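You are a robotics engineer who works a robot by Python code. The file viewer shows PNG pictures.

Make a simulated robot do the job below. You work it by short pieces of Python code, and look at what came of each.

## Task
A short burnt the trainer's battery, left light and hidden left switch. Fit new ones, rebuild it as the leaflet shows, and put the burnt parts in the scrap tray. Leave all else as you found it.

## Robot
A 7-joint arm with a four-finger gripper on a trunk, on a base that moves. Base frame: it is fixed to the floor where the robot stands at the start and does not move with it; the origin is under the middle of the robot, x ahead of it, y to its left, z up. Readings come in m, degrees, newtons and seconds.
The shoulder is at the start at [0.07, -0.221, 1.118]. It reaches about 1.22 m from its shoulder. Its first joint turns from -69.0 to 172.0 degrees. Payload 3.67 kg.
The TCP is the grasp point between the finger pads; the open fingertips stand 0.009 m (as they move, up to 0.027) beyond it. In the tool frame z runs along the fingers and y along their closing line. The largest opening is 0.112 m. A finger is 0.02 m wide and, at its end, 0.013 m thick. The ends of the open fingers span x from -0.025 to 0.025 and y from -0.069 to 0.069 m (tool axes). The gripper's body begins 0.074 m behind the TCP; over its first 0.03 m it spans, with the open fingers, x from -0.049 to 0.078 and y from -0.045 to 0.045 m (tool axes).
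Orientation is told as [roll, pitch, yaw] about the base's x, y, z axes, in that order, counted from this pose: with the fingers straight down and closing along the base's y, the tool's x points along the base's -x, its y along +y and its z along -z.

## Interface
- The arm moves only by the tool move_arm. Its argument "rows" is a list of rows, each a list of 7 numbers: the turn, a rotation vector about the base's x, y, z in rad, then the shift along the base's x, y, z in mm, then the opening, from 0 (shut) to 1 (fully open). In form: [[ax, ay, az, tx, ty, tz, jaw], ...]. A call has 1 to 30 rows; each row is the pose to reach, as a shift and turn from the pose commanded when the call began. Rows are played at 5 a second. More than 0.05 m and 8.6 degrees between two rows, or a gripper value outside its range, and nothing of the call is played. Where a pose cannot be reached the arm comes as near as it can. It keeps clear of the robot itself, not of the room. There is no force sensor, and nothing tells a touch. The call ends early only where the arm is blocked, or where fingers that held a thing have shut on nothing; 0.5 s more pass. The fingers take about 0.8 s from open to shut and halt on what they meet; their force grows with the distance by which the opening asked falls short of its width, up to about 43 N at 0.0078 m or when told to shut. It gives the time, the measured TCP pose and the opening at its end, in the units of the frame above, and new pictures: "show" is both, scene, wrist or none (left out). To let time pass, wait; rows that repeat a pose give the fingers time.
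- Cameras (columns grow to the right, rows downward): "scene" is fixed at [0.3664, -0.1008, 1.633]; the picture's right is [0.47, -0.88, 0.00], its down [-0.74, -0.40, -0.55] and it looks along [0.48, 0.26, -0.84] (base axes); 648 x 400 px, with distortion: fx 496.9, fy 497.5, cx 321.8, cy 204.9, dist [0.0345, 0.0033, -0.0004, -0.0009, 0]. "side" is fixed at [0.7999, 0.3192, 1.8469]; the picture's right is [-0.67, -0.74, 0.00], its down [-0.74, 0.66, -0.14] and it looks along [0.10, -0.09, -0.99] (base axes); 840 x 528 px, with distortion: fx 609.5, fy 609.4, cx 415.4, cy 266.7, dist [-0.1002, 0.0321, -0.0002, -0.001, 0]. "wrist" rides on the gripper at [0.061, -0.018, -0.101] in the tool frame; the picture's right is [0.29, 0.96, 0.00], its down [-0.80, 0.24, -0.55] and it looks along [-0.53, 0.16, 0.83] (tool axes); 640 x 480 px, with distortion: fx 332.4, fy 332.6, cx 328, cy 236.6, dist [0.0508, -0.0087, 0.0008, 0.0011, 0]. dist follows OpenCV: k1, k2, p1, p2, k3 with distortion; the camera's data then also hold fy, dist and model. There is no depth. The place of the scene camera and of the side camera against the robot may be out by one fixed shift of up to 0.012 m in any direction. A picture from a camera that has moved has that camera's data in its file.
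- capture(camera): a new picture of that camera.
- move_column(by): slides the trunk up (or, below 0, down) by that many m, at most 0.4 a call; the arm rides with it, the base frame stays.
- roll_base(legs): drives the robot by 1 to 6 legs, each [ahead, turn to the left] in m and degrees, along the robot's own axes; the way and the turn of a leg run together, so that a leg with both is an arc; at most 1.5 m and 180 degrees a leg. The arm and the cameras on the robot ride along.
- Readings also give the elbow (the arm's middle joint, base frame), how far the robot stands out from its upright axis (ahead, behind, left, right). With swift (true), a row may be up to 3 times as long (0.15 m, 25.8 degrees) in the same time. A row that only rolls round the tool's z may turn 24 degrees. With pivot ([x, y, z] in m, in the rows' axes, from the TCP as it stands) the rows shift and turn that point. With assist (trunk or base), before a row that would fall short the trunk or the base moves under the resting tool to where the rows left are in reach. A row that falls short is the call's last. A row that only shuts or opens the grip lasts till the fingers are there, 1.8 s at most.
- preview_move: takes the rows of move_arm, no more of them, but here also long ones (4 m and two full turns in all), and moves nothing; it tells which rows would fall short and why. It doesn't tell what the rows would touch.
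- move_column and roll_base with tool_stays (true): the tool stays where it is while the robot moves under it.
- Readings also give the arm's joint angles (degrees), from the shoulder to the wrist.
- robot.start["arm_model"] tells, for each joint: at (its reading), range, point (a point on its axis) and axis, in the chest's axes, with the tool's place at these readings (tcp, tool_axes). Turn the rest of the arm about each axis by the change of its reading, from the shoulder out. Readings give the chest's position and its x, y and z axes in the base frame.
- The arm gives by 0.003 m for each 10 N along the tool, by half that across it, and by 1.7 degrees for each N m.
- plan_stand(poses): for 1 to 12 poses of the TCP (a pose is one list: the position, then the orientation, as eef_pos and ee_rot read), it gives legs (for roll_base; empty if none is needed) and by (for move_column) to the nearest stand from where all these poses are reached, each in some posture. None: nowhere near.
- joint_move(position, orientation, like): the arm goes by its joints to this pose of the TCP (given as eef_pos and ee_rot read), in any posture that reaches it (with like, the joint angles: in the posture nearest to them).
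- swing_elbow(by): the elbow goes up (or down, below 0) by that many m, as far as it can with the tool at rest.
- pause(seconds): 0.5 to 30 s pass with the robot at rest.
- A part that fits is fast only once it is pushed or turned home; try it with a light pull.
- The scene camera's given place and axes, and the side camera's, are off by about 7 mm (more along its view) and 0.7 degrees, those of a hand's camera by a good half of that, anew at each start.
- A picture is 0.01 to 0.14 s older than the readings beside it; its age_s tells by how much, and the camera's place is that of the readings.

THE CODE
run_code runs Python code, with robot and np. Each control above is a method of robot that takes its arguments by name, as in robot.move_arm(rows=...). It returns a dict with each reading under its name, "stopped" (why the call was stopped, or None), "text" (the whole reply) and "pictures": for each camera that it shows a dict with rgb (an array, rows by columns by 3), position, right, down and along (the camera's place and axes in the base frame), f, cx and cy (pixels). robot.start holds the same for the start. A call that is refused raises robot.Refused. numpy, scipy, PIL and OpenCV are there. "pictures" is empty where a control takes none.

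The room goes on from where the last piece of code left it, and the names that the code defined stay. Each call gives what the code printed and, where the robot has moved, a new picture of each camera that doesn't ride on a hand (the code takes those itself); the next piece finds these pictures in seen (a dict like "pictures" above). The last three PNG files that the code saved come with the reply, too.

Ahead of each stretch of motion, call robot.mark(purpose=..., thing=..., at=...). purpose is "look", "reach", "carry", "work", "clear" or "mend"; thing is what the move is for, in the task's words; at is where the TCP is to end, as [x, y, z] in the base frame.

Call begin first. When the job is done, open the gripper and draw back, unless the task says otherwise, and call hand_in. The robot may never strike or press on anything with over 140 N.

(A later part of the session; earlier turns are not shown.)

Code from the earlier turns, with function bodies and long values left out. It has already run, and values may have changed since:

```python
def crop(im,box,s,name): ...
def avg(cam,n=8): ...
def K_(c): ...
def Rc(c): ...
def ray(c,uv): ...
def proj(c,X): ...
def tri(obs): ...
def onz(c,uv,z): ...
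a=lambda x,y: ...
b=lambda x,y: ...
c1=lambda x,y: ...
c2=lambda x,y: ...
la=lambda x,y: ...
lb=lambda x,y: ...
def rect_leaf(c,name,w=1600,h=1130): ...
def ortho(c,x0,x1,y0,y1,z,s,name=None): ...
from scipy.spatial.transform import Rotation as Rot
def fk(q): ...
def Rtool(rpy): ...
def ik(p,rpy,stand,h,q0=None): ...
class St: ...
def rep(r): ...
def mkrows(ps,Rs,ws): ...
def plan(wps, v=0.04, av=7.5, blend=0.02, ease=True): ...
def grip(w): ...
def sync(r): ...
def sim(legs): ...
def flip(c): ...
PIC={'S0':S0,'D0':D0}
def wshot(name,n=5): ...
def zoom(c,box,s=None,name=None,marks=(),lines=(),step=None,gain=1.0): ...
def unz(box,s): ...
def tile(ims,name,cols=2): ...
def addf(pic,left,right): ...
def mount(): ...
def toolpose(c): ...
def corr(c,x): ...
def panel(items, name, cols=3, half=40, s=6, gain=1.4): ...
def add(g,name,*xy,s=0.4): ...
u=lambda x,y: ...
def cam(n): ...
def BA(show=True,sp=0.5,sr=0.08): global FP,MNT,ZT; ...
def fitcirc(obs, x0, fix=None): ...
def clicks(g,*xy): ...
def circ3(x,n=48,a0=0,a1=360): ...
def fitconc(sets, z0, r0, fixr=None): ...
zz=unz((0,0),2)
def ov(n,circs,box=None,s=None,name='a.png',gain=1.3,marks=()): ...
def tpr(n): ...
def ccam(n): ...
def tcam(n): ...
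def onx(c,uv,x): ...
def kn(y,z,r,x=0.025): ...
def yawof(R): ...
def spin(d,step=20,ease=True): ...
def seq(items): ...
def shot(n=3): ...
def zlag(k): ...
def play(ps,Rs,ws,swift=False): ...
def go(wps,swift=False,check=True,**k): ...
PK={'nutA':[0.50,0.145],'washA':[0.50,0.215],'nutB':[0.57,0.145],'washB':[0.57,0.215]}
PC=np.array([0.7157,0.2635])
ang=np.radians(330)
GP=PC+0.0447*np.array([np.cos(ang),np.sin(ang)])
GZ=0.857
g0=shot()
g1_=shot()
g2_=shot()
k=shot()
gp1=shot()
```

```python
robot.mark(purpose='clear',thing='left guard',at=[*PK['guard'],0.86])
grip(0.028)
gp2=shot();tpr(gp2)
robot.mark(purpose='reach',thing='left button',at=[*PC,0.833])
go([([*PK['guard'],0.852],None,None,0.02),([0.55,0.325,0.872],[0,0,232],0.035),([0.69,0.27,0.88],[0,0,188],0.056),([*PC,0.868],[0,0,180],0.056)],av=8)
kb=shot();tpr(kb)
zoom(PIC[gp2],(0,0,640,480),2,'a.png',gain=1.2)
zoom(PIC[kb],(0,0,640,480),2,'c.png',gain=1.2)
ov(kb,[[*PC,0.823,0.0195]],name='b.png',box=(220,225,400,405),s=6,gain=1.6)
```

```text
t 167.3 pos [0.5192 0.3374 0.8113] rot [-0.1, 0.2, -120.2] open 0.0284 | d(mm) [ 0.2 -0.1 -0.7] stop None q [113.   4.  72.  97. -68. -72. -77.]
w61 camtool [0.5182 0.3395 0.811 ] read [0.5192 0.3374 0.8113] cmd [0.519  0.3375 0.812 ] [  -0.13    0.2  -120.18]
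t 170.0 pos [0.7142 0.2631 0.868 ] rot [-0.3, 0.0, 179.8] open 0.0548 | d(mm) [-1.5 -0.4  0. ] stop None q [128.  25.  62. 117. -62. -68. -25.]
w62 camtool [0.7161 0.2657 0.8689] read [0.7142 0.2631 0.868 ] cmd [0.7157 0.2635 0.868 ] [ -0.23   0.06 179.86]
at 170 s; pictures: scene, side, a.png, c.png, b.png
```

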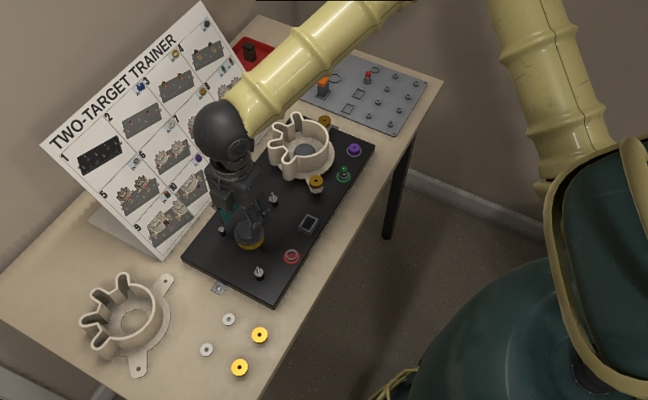

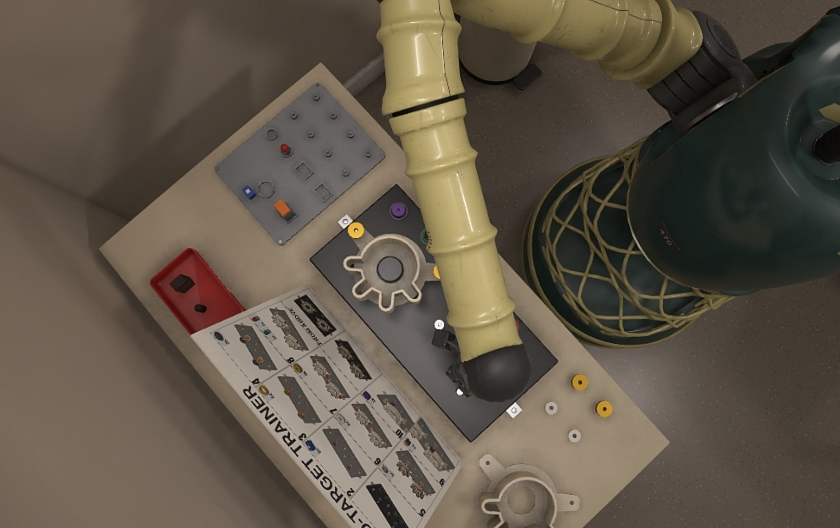

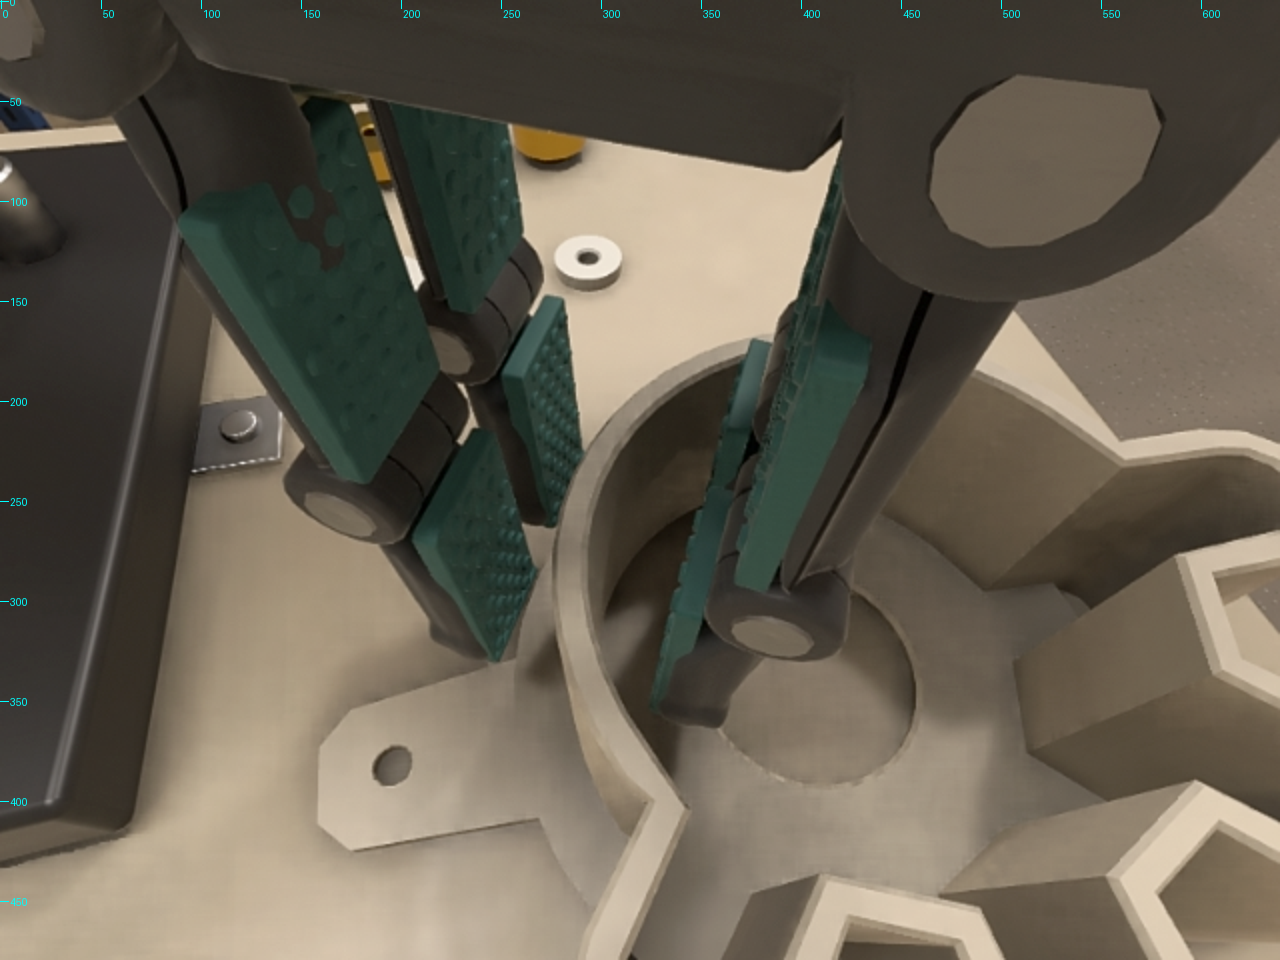

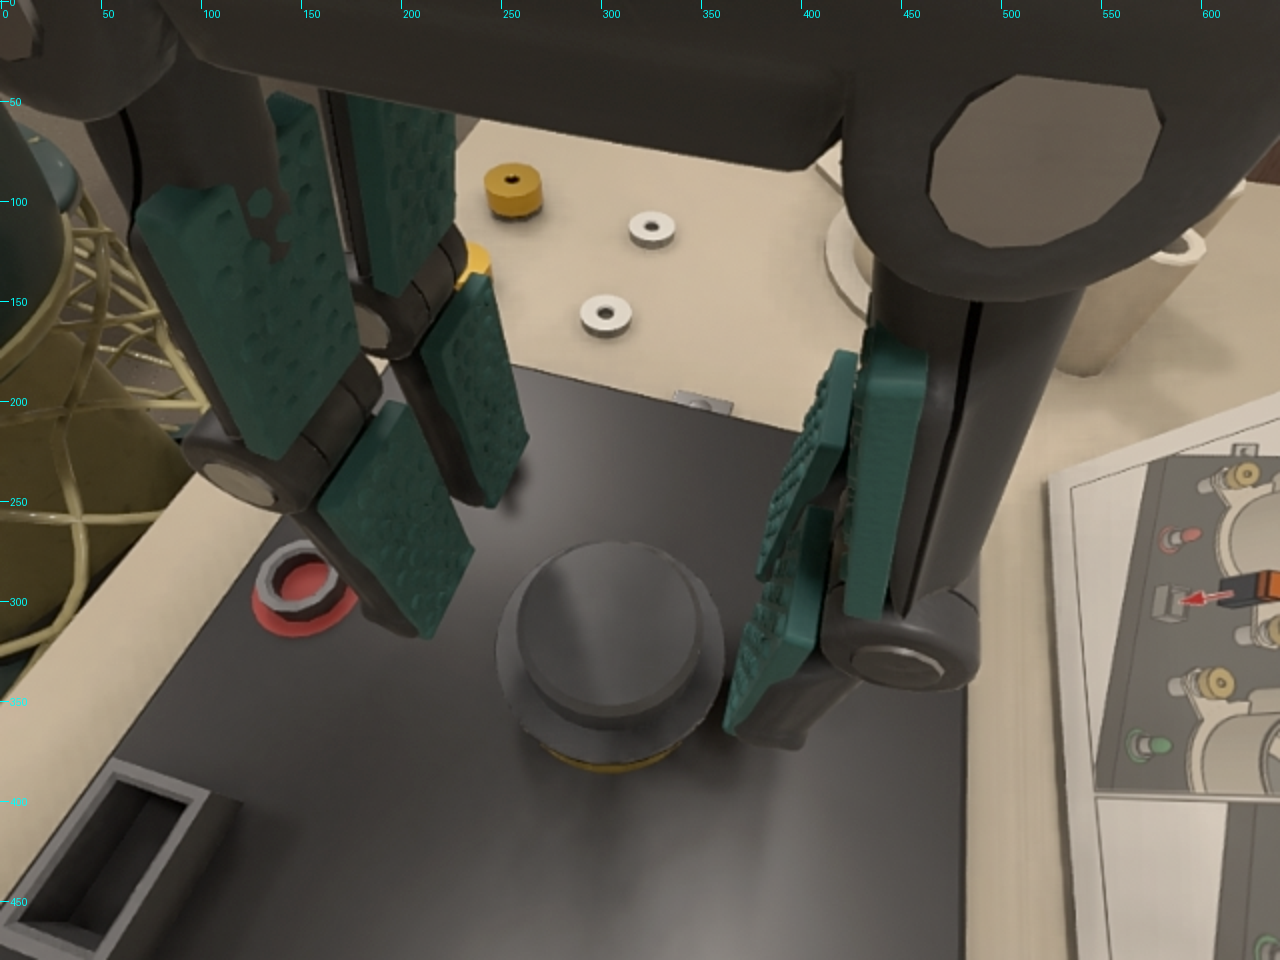

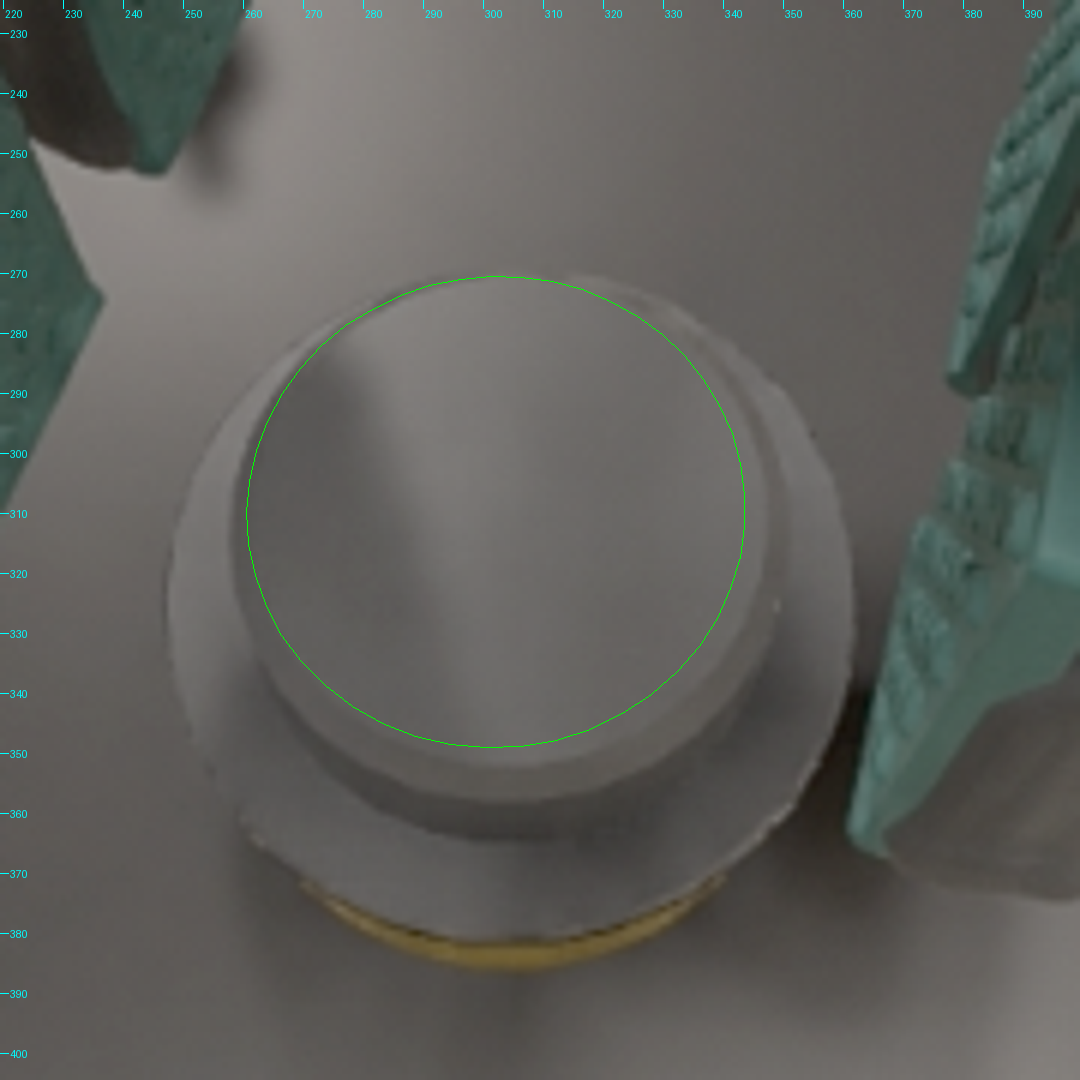

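```python
print('axis check',onz(tcam('w22'),(306.0,274.3),0.0122),onz(tcam('w19'),(306.0,268.0),0.0068),onz(tcam('w53'),(306.3,278.6),0.0152))
print('mount',MNT[0],mount()[0],np.degrees(Rot.from_matrix(MNT[1].T@mount()[1]).as_rotvec()))
z6=unz((220,225),6);cc=ccam(kb)
top=[(cc,z6(*p)) for p in [(245,520),(280,400),(400,295),(640,315),(735,410),(766,520),(740,630),(650,730),(505,765),(370,725),(275,630)]]
oth=[(ccam('w57'),zz(*p)) for p in [(722,680),(760,735),(830,755),(895,730),(921,675),(895,605),(830,567)]]+[(ccam('w23'),zz(*p)) for p in [(190,655),(245,680),(266,740),(230,830),(150,895),(70,915),(60,715)]]+[(ccam('w21'),zz(*p)) for p in [(230,800),(295,835),(320,900),(130,825)]]
bt=fitcirc(top+oth,[*PC,0.823,0.02]);print('top',bt)
BC=fitcirc(top,[*PC,0.823,0.02],{2:bt[0][2]})[0];print(BC)
print('flange',fitconc([(BC[:2],[(cc,z6(*p)) for p in [(168,600),(190,470),(240,400),(780,395),(835,490),(855,620),(825,750),(770,825),(640,910),(505,937),(370,912),(250,830)]])],0.81,0.028))
print('foot',fitconc([(BC[:2],[(cc,z6(*p)) for p in [(505,842),(400,820),(320,765),(270,690),(620,815),(700,760),(760,660)]])],0.81,0.0225))
print('shoulder',fitconc([(BC[:2],[(cc,z6(*p)) for p in [(505,802),(390,775),(300,705),(228,540),(790,540),(620,778),(720,700)]])],0.82,0.0225))
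print('ring foot',fitconc([(BC[:2],[(cc,z6(*p)) for p in [(505,968),(400,948),(305,885),(620,945),(720,882)]])],0.79,0.025))
```

```text
axis check [-0.0005  0.0002  0.0122] [-0.0002  0.      0.0068] [-0.0002 -0.      0.0152]
mount [ 0.0605 -0.0178 -0.1016] [ 0.0614 -0.0184 -0.1016] [ 0.028  -0.0032 -0.0174]
top (array([0.7171, 0.2631, 0.8272, 0.0197]), 0.58)
[0.7176 0.2629 0.8272 0.0195]
flange (array([812.8,  28. ]), np.float64(0.27))
foot (array([813.2,  21.2]), np.float64(0.12))
shoulder (array([825.4,  21.3]), np.float64(0.26))
ring foot (array([793.4,  26.3]), np.float64(0.12))
at 170 s; pictures: none, as the robot has not moved
```

```python
BC=np.array([0.7166,0.2631])
go([([*BC,0.833],None,0.054,0.016)])
b0=shot();tpr(b0)
grip(0)
b1=shot();tpr(b1)
robot.mark(purpose='carry',thing='left button',at=[0.80,0.32,0.81])
go([([*BC,0.843],None,None,0.005),([*BC,0.872],None,None,0.015)])
b2=shot();tpr(b2);print(zlag(b2))
tile([zoom(PIC[n],(200,200,410,410),3,gain=1.5) for n in (b0,b1,b2)],'a.png',3)
PIC['S1']=avg('scene');zoom(PIC['S1'],(190,170,310,290),8,'b.png',gain=1.6)
```

```text
t 171.0 pos [0.7151 0.263  0.8329] rot [-0.2, 0.1, -180.0] open 0.0548 | d(mm) [-1.5 -0.1 -0.1] stop None q [126.  24.  61. 118. -65. -66. -23.]
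w63 camtool [0.7167 0.2637 0.8335] read [0.7151 0.263  0.8329] cmd [0.7166 0.2631 0.833 ] [ -0.17   0.1  179.92]
t 172.3 pos [0.7154 0.2629 0.8329] rot [-0.2, 0.0, -180.0] open 0.0427 | d(mm) [-1.2 -0.2 -0.1] stop None q [126.  24.  61. 118. -65. -66. -24.]
w64 camtool [0.717  0.2636 0.8335] read [0.7154 0.2629 0.8329] cmd [0.7166 0.2631 0.833 ] [ -0.18  -0.01 179.95]
t 174.0 pos [0.7164 0.2629 0.8714] rot [-0.2, 0.1, -180.0] open 0.0427 | d(mm) [-0.2 -0.2 -0.6] stop None q [128.  25.  63. 116. -62. -68. -25.]
w65 camtool [0.7168 0.2654 0.8718] read [0.7164 0.2629 0.8714] cmd [0.7166 0.2631 0.872 ] [ -0.14   0.02 179.98]
0.0004077124833521406
at 174 s; pictures: scene, side, a.png, b.png
```

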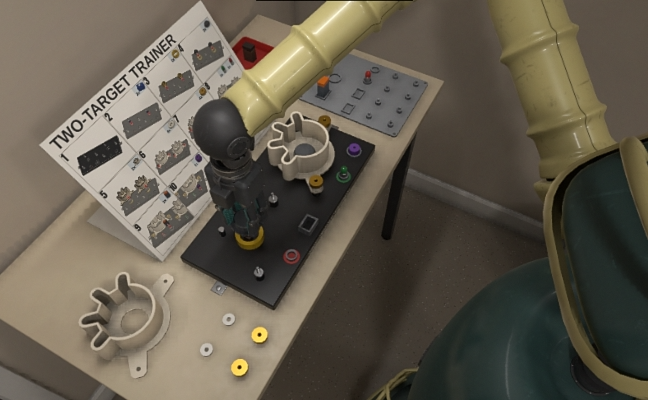

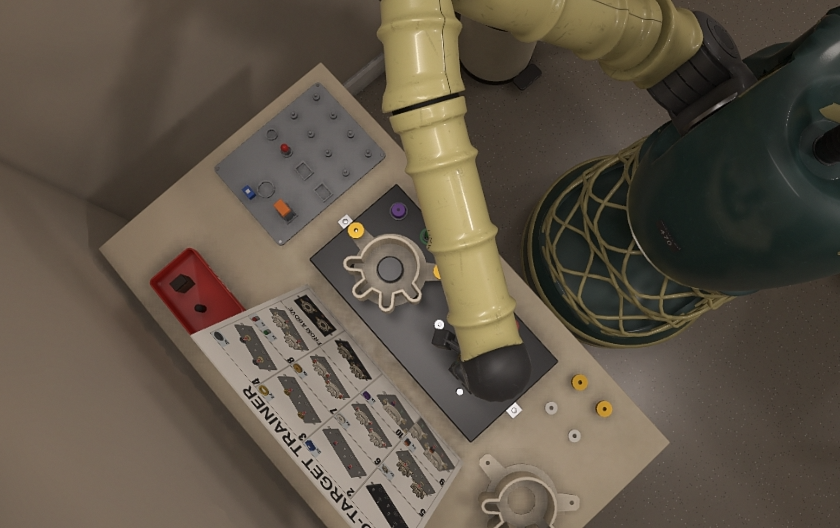

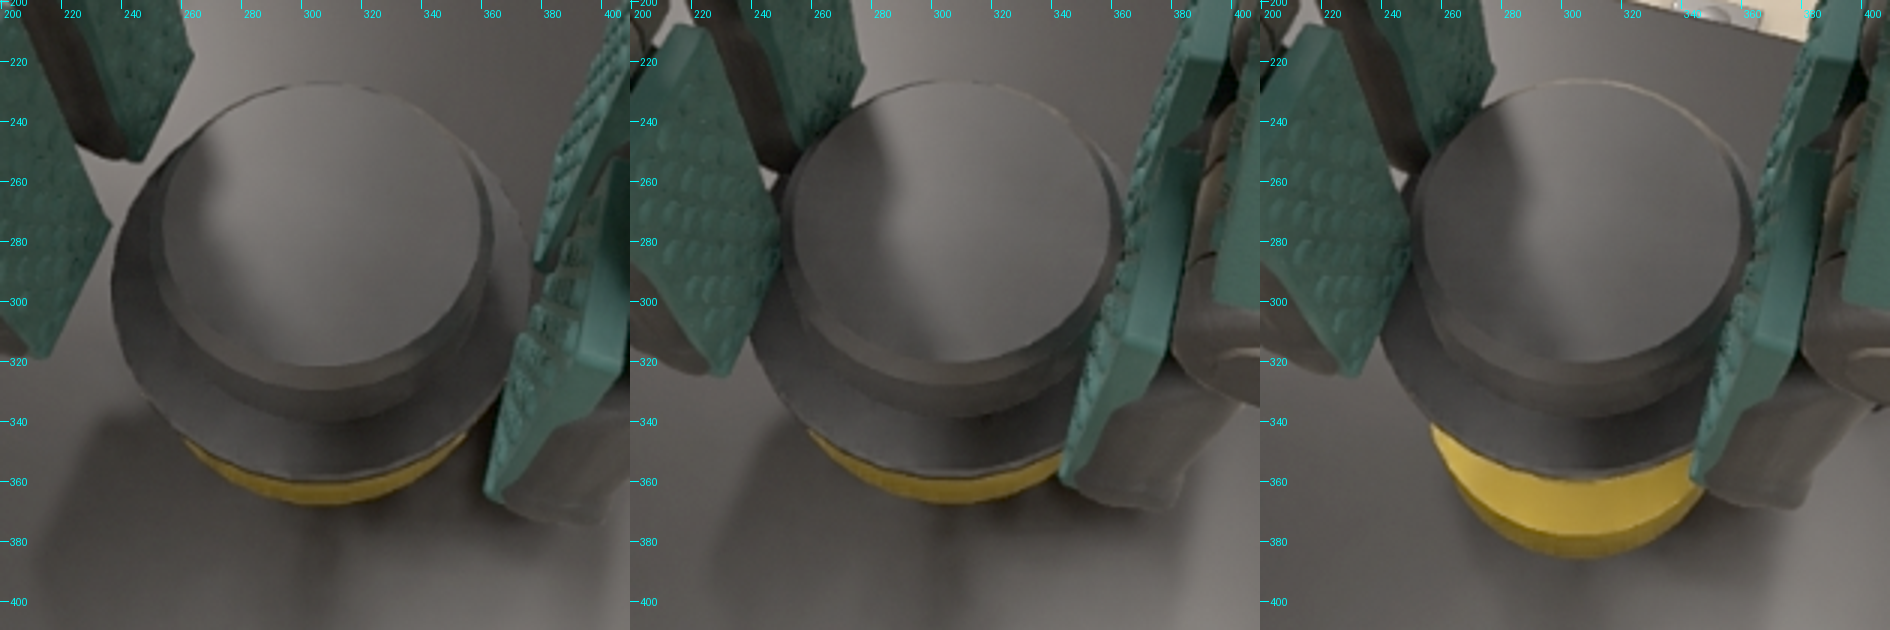

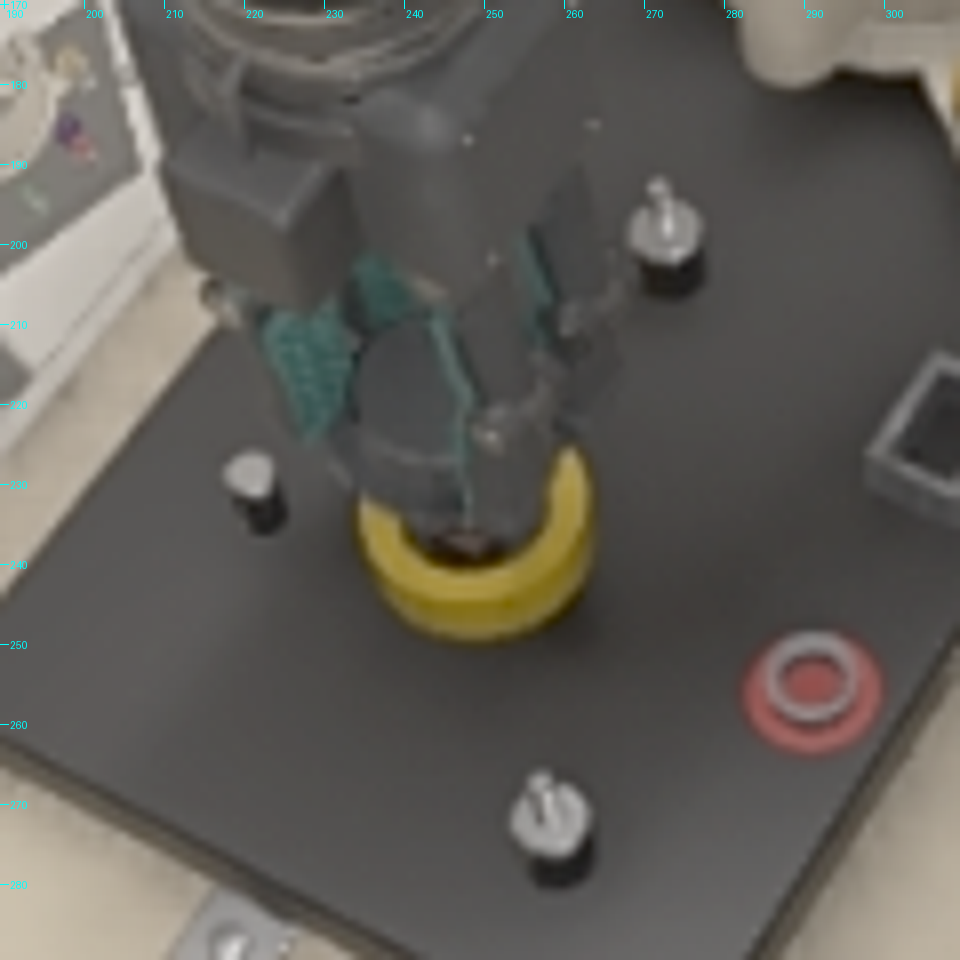

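```python
PK['btn']=[0.795,0.320]
go([([0.74,0.28,0.872],None,None,0.03),([0.785,0.314,0.86],None,None,0.03),([*PK['btn'],0.84],None,None,0.02),([*PK['btn'],0.822],None,None,0.012),([*PK['btn'],0.8125],None,None,0.005)])
b3=shot();tpr(b3);print(zlag(b3))
zoom(PIC[b3],(0,0,640,480),2,'a.png',gain=1.4)
PIC['S1']=avg('scene');zoom(PIC['S1'],(190,150,310,270),8,'b.png',gain=1.6)
```

```text
t 176.0 pos [0.796  0.3206 0.8164] rot [-0.2, 0.0, -180.0] open 0.0427 | d(mm) [1.  0.6 3.9] stop None q [123.  29.  58. 111. -67. -67. -34.]
w66 camtool [0.7949 0.3222 0.8161] read [0.796  0.3206 0.8164] cmd [0.795  0.32   0.8125] [  -0.27   -0.08 -179.92]
-0.0037724344330283266
at 176 s; pictures: scene, side, a.png, b.png
```

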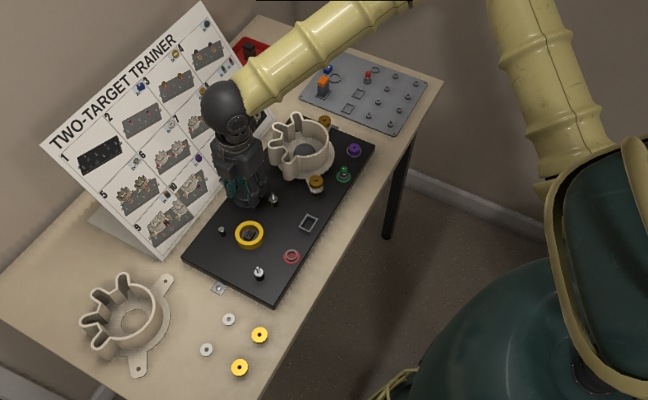

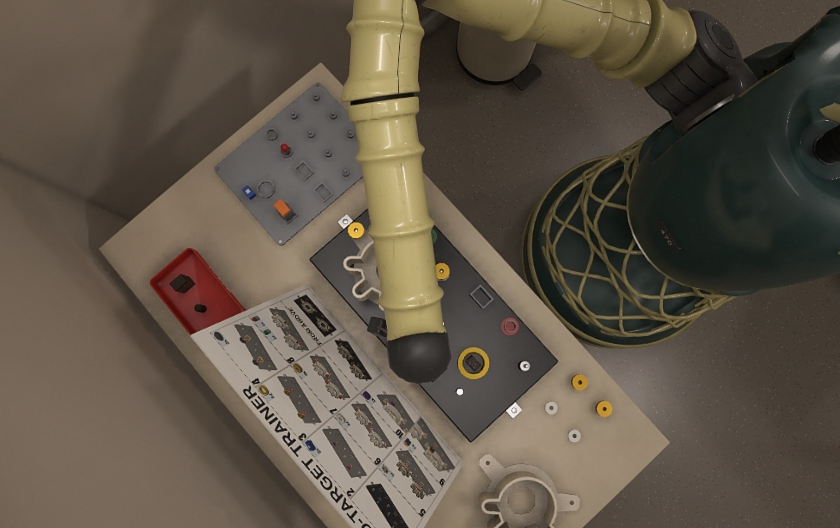

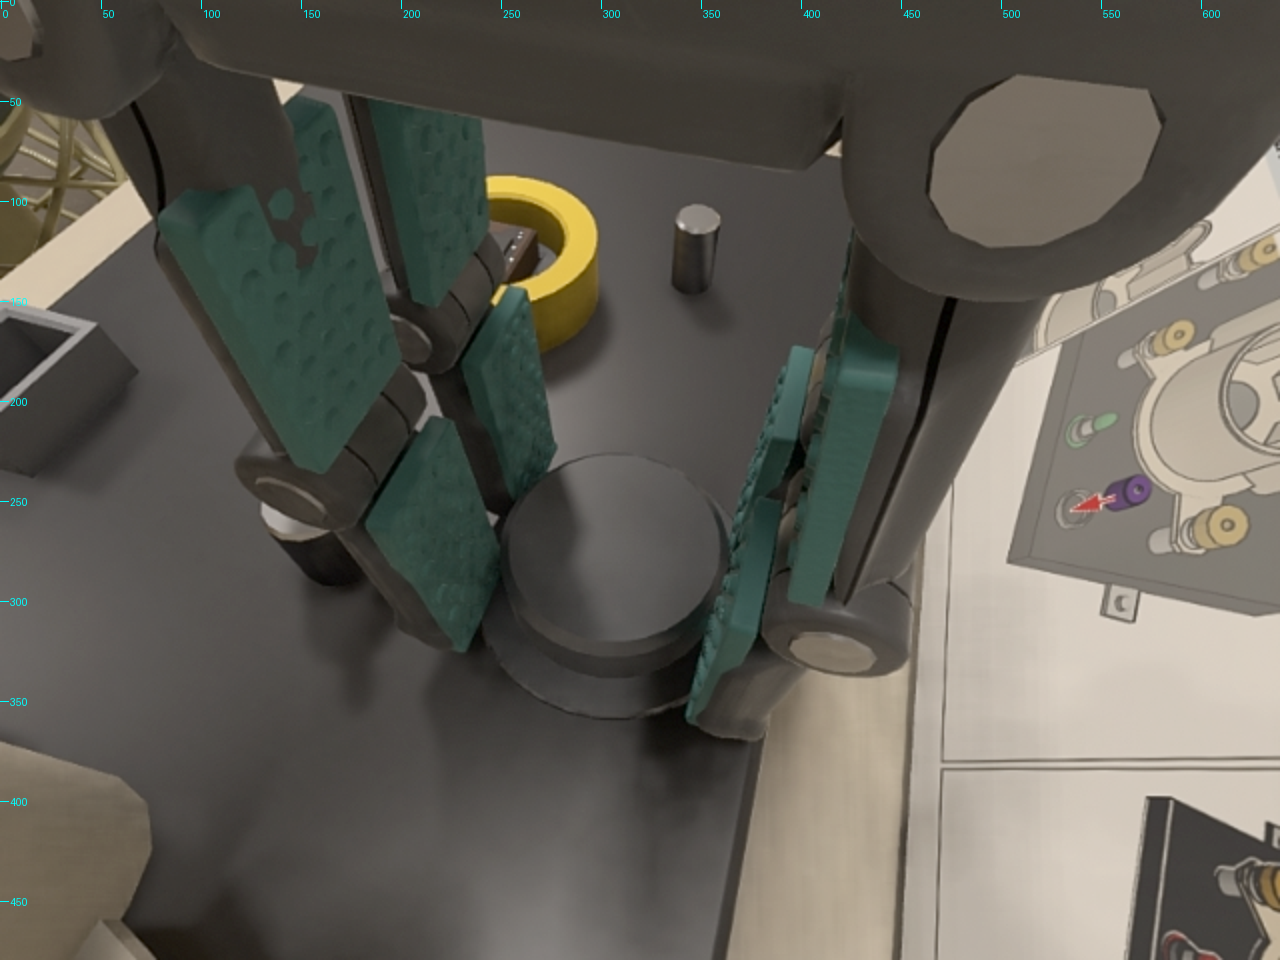

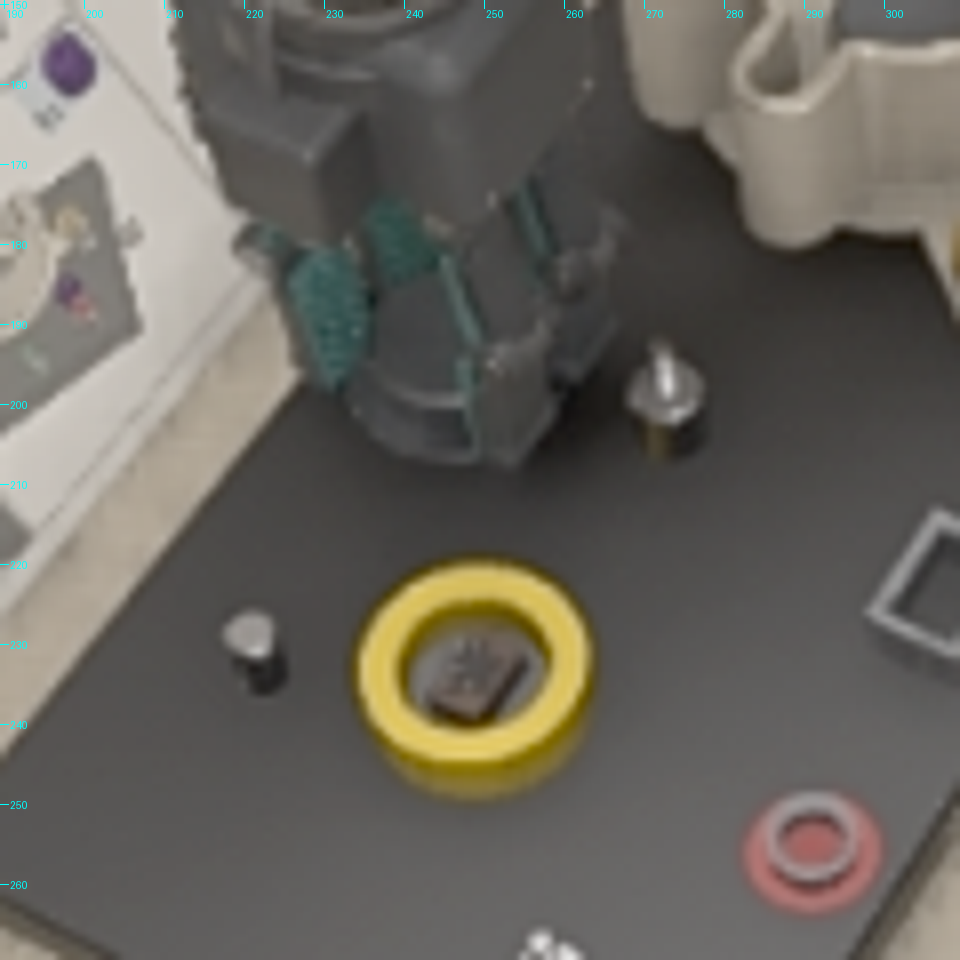

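```python
PIC['D2']=avg('side');PIC['S2']=PIC['S1']
robot.mark(purpose='clear',thing='left button',at=[*PK['btn'],0.85])
seq([('z',0.8158),('w',0.054)])
b4=shot();tpr(b4)
robot.mark(purpose='reach',thing='left ring',at=[*BC,0.81])
go([([*PK['btn'],0.84],None,None,0.02),([0.775,0.305,0.855],None,0.058,0.03),([0.73,0.272,0.856],None,0.066,0.03),([0.717,0.2632,0.848],None,0.066,0.02)])
r0=shot();tpr(r0)
zoom(PIC[b4],(200,200,410,410),3,'a.png',gain=1.5)
ov(r0,[[0.717,0.2632,0.807,0.027]],name='b.png',box=(220,225,400,405),s=6,gain=1.6)
```

```text
t 176.7 pos [0.7952 0.3199 0.815 ] rot [-0.2, 0.0, -180.0] open 0.0536 | d(mm) [ 0.2 -0.1 -0.8] stop None q [123.  29.  57. 111. -67. -67. -34.]
   yaw lag 0.0
w67 camtool [0.7973 0.3228 0.8152] read [0.7952 0.3199 0.815 ] cmd [0.795  0.32   0.8158] [  -0.15   -0.02 -179.95]
t 178.5 pos [0.7167 0.2635 0.8485] rot [-0.2, 0.1, 179.9] open 0.066 | d(mm) [-0.3  0.3  0.5] stop None q [127.  24.  61. 117. -64. -67. -24.]
w68 camtool [0.7176 0.2657 0.8486] read [0.7167 0.2635 0.8485] cmd [0.717  0.2632 0.848 ] [ -0.09   0.15 179.94]
at 179 s; pictures: scene, side, a.png, b.png
```

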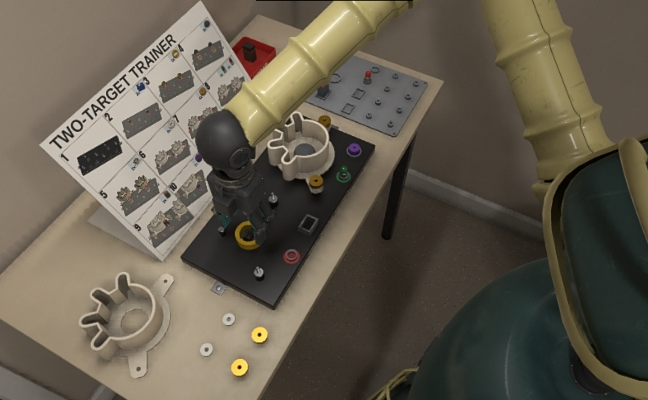

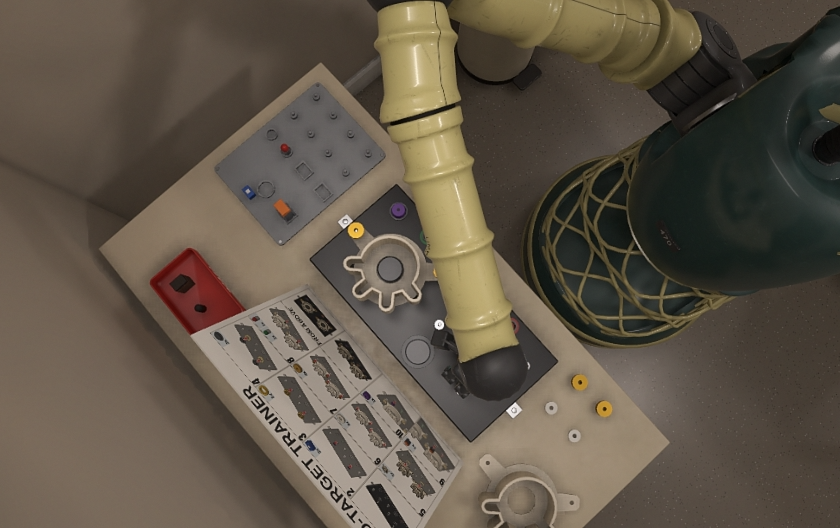

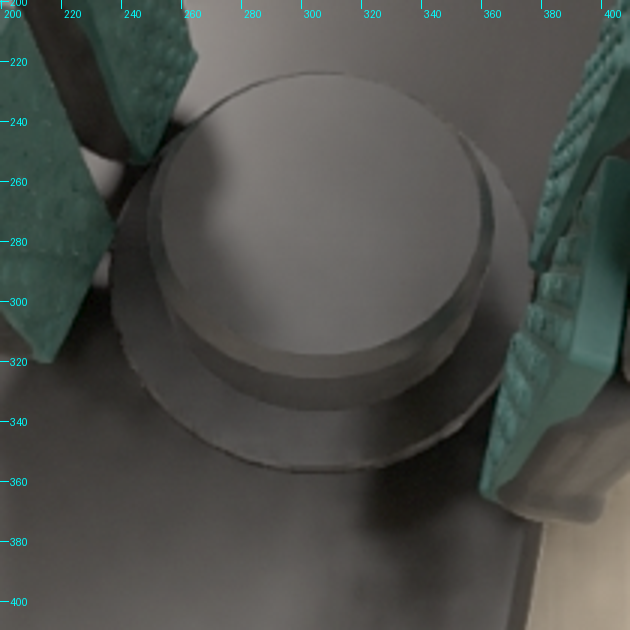

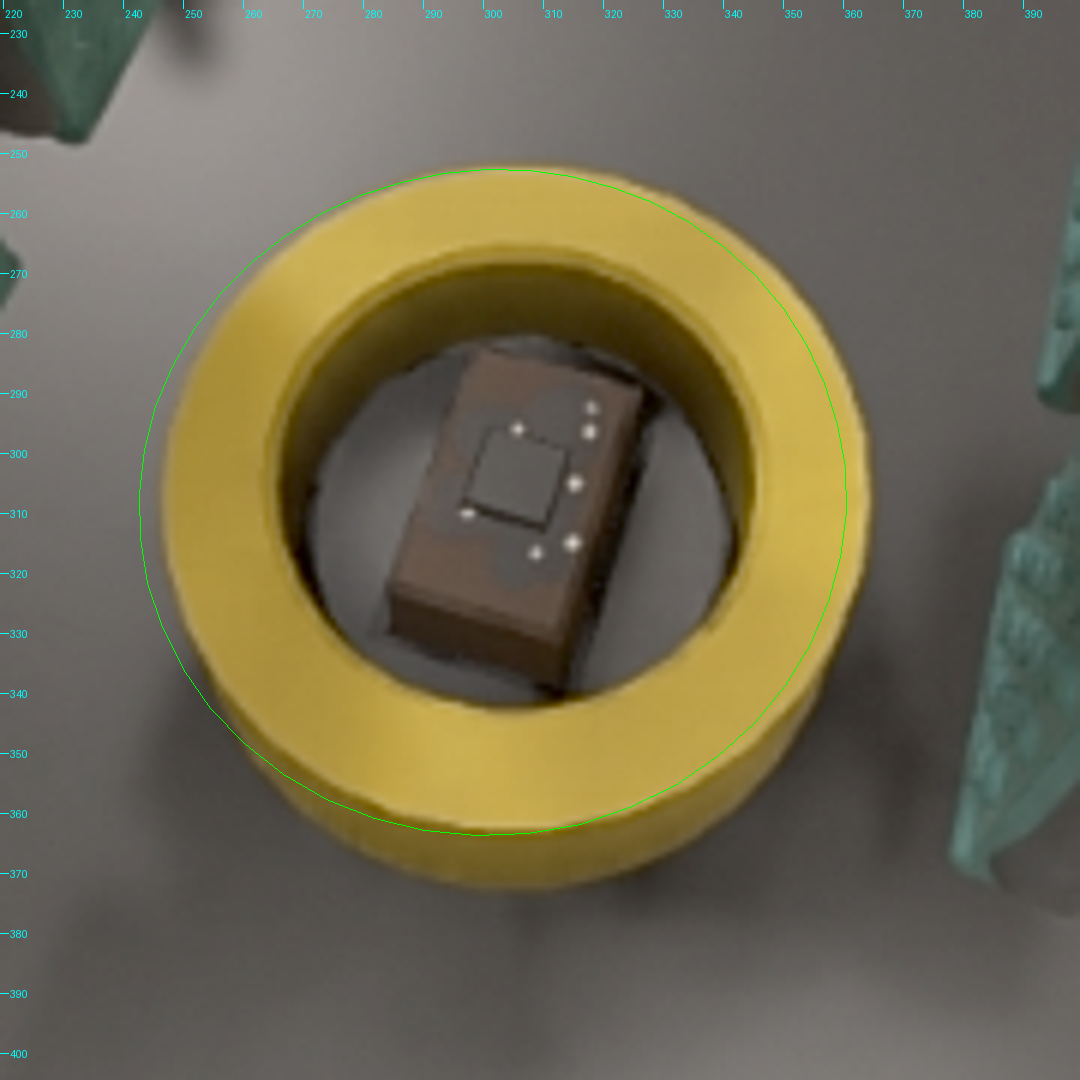

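```python
cc=ccam(r0);print('post',onz(cam('D2'),(459.3,391.5),0.811))
ob=[(cc,z6(*p)) for p in [(163,490),(200,350),(310,225),(515,163),(700,210),(830,350),(871,500),(835,640),(720,760),(515,828),(330,780),(200,640)]]
RG=fitcirc(ob,[*BC,0.807,0.027],{2:0.807});print(RG)
print('switch top',[onz(cc,z6(*p),0.803) for p in [(478,346),(646,384),(566,638),(388,590)]])
RC=(RG[0][:2]+[0.717,0.2632])/2;print(RC)
go([([*RC,0.812],None,0.062,0.016)])
r1=shot();tpr(r1)
grip(0)
r2=shot();tpr(r2)
PK['ring']=[0.652,0.318]
robot.mark(purpose='carry',thing='left ring',at=[*PK['ring'],0.812])
go([([*RC,0.822],None,None,0.005),([*RC,0.845],None,None,0.015)])
r3=shot();tpr(r3);print(zlag(r3))
tile([zoom(PIC[n],(200,200,410,410),3,gain=1.3) for n in (r1,r2,r3)],'a.png',3)
```

```text
post [0.6954 0.3141 0.811 ]
(array([0.7155, 0.2623, 0.807 , 0.0269]), 0.16)
switch top [array([0.7051, 0.2557, 0.803 ]), array([0.7044, 0.2697, 0.803 ]), array([0.7262, 0.2695, 0.803 ]), array([0.7266, 0.2555, 0.803 ])]
[0.7162 0.2628]
t 179.8 pos [0.7164 0.262  0.813 ] rot [-0.2, 0.1, -179.9] open 0.0628 | d(mm) [ 0.2 -0.8  1. ] stop None q [125.  24.  60. 118. -67. -64. -23.]
w69 camtool [0.7179 0.2645 0.8124] read [0.7164 0.262  0.813 ] cmd [0.7162 0.2628 0.812 ] [  -0.2     0.11 -179.93]
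t 180.8 pos [0.7164 0.2632 0.8119] rot [-0.2, 0.1, -179.9] open 0.053 | d(mm) [ 0.2  0.4 -0.1] stop None q [125.  24.  60. 118. -67. -64. -23.]
w70 camtool [0.717  0.2653 0.813 ] read [0.7164 0.2632 0.8119] cmd [0.7162 0.2628 0.812 ] [  -0.24    0.09 -179.9 ]
t 182.3 pos [0.7166 0.2628 0.8443] rot [-0.2, 0.0, -179.9] open 0.053 | d(mm) [ 0.4  0.  -0.7] stop None q [126.  24.  61. 117. -64. -66. -24.]
w71 camtool [0.7167 0.2646 0.8451] read [0.7166 0.2628 0.8443] cmd [0.7162 0.2628 0.845 ] [  -0.18   -0.04 -179.87]
0.00028429428976251003
at 182 s; pictures: scene, side, a.png
```

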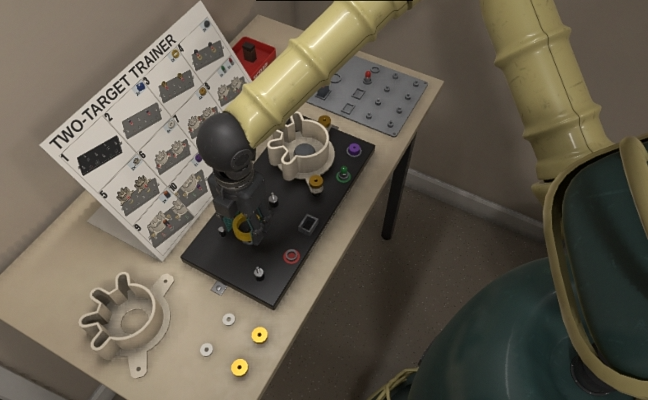

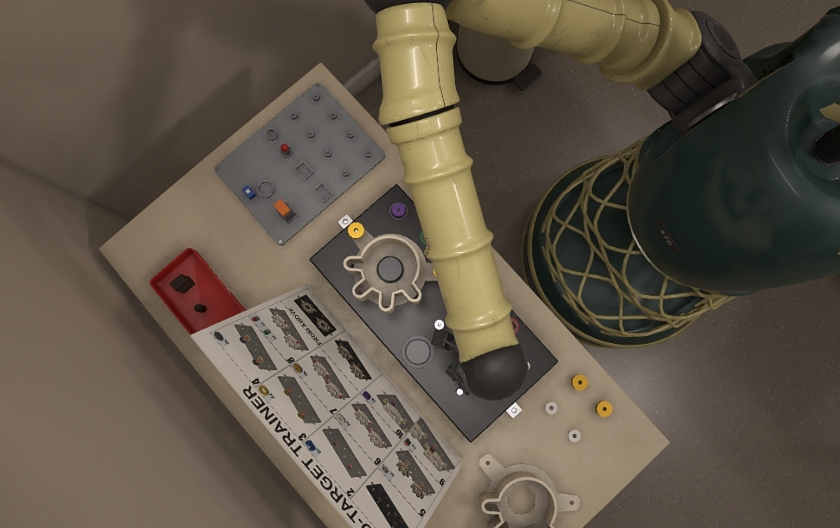

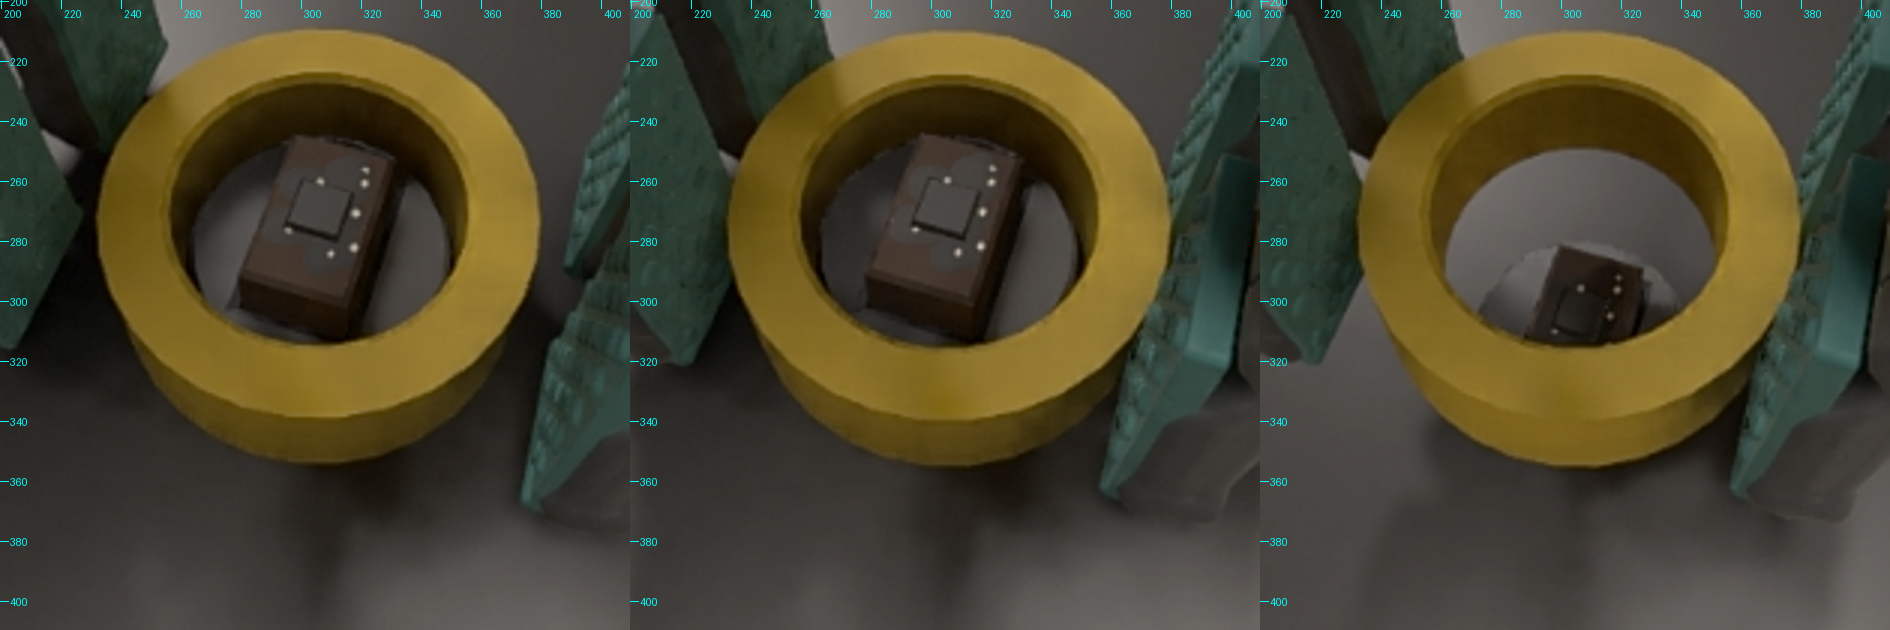

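```python
PK['ring']=[0.652,0.305]
robot.mark(purpose='carry',thing='left ring',at=[*PK['ring'],0.812])
go([([0.69,0.275,0.85],None,None,0.025),([0.657,0.30,0.843],None,None,0.025),([*PK['ring'],0.825],None,None,0.015),([*PK['ring'],0.8115],None,None,0.007)])
r4=shot();tpr(r4);print(zlag(r4));assert zlag(r4)>-0.003
robot.mark(purpose='clear',thing='left ring',at=[*PK['ring'],0.84])
grip(0.063)
r5=shot()
robot.mark(purpose='reach',thing='burnt left switch',at=[*RC,0.815])
go([([*PK['ring'],0.835],None,None,0.02),([0.665,0.297,0.845],None,0.06,0.025),([0.705,0.27,0.847],None,0.04,0.025),([*RC,0.84],None,0.032,0.015)])
s0=shot();tpr(s0)
zoom(PIC[s0],(240,235,380,375),8,'b.png',gain=1.7)
tile([zoom(PIC[n],(200,200,410,410),3,gain=1.3) for n in (r4,r5)],'a.png',2)
```

```text
t 184.0 pos [0.6519 0.3037 0.8119] rot [-0.2, 0.0, -179.9] open 0.053 | d(mm) [-0.1 -1.3  0.4] stop None q [123.  16.  62. 110. -64. -64. -23.]
w72 camtool [0.6529 0.307  0.813 ] read [0.6519 0.3037 0.8119] cmd [0.652  0.305  0.8115] [  -0.33   -0.06 -179.95]
-0.0009541050826030739
t 184.6 pos [0.6514 0.3044 0.8106] rot [-0.3, 0.1, 179.7] open 0.0626 | d(mm) [-0.6 -0.6 -0.9] stop None q [123.  16.  61. 110. -64. -64. -22.]
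t 186.6 pos [0.7176 0.2619 0.8402] rot [0.3, 0.1, -179.9] open 0.0316 | d(mm) [ 1.4 -0.9  0.2] stop None q [126.  24.  61. 117. -64. -66. -24.]
w74 camtool [0.7177 0.2647 0.8393] read [0.7176 0.2619 0.8402] cmd [0.7162 0.2628 0.84  ] [   0.09    0.06 -179.87]
at 187 s; pictures: scene, side, b.png, a.png
```

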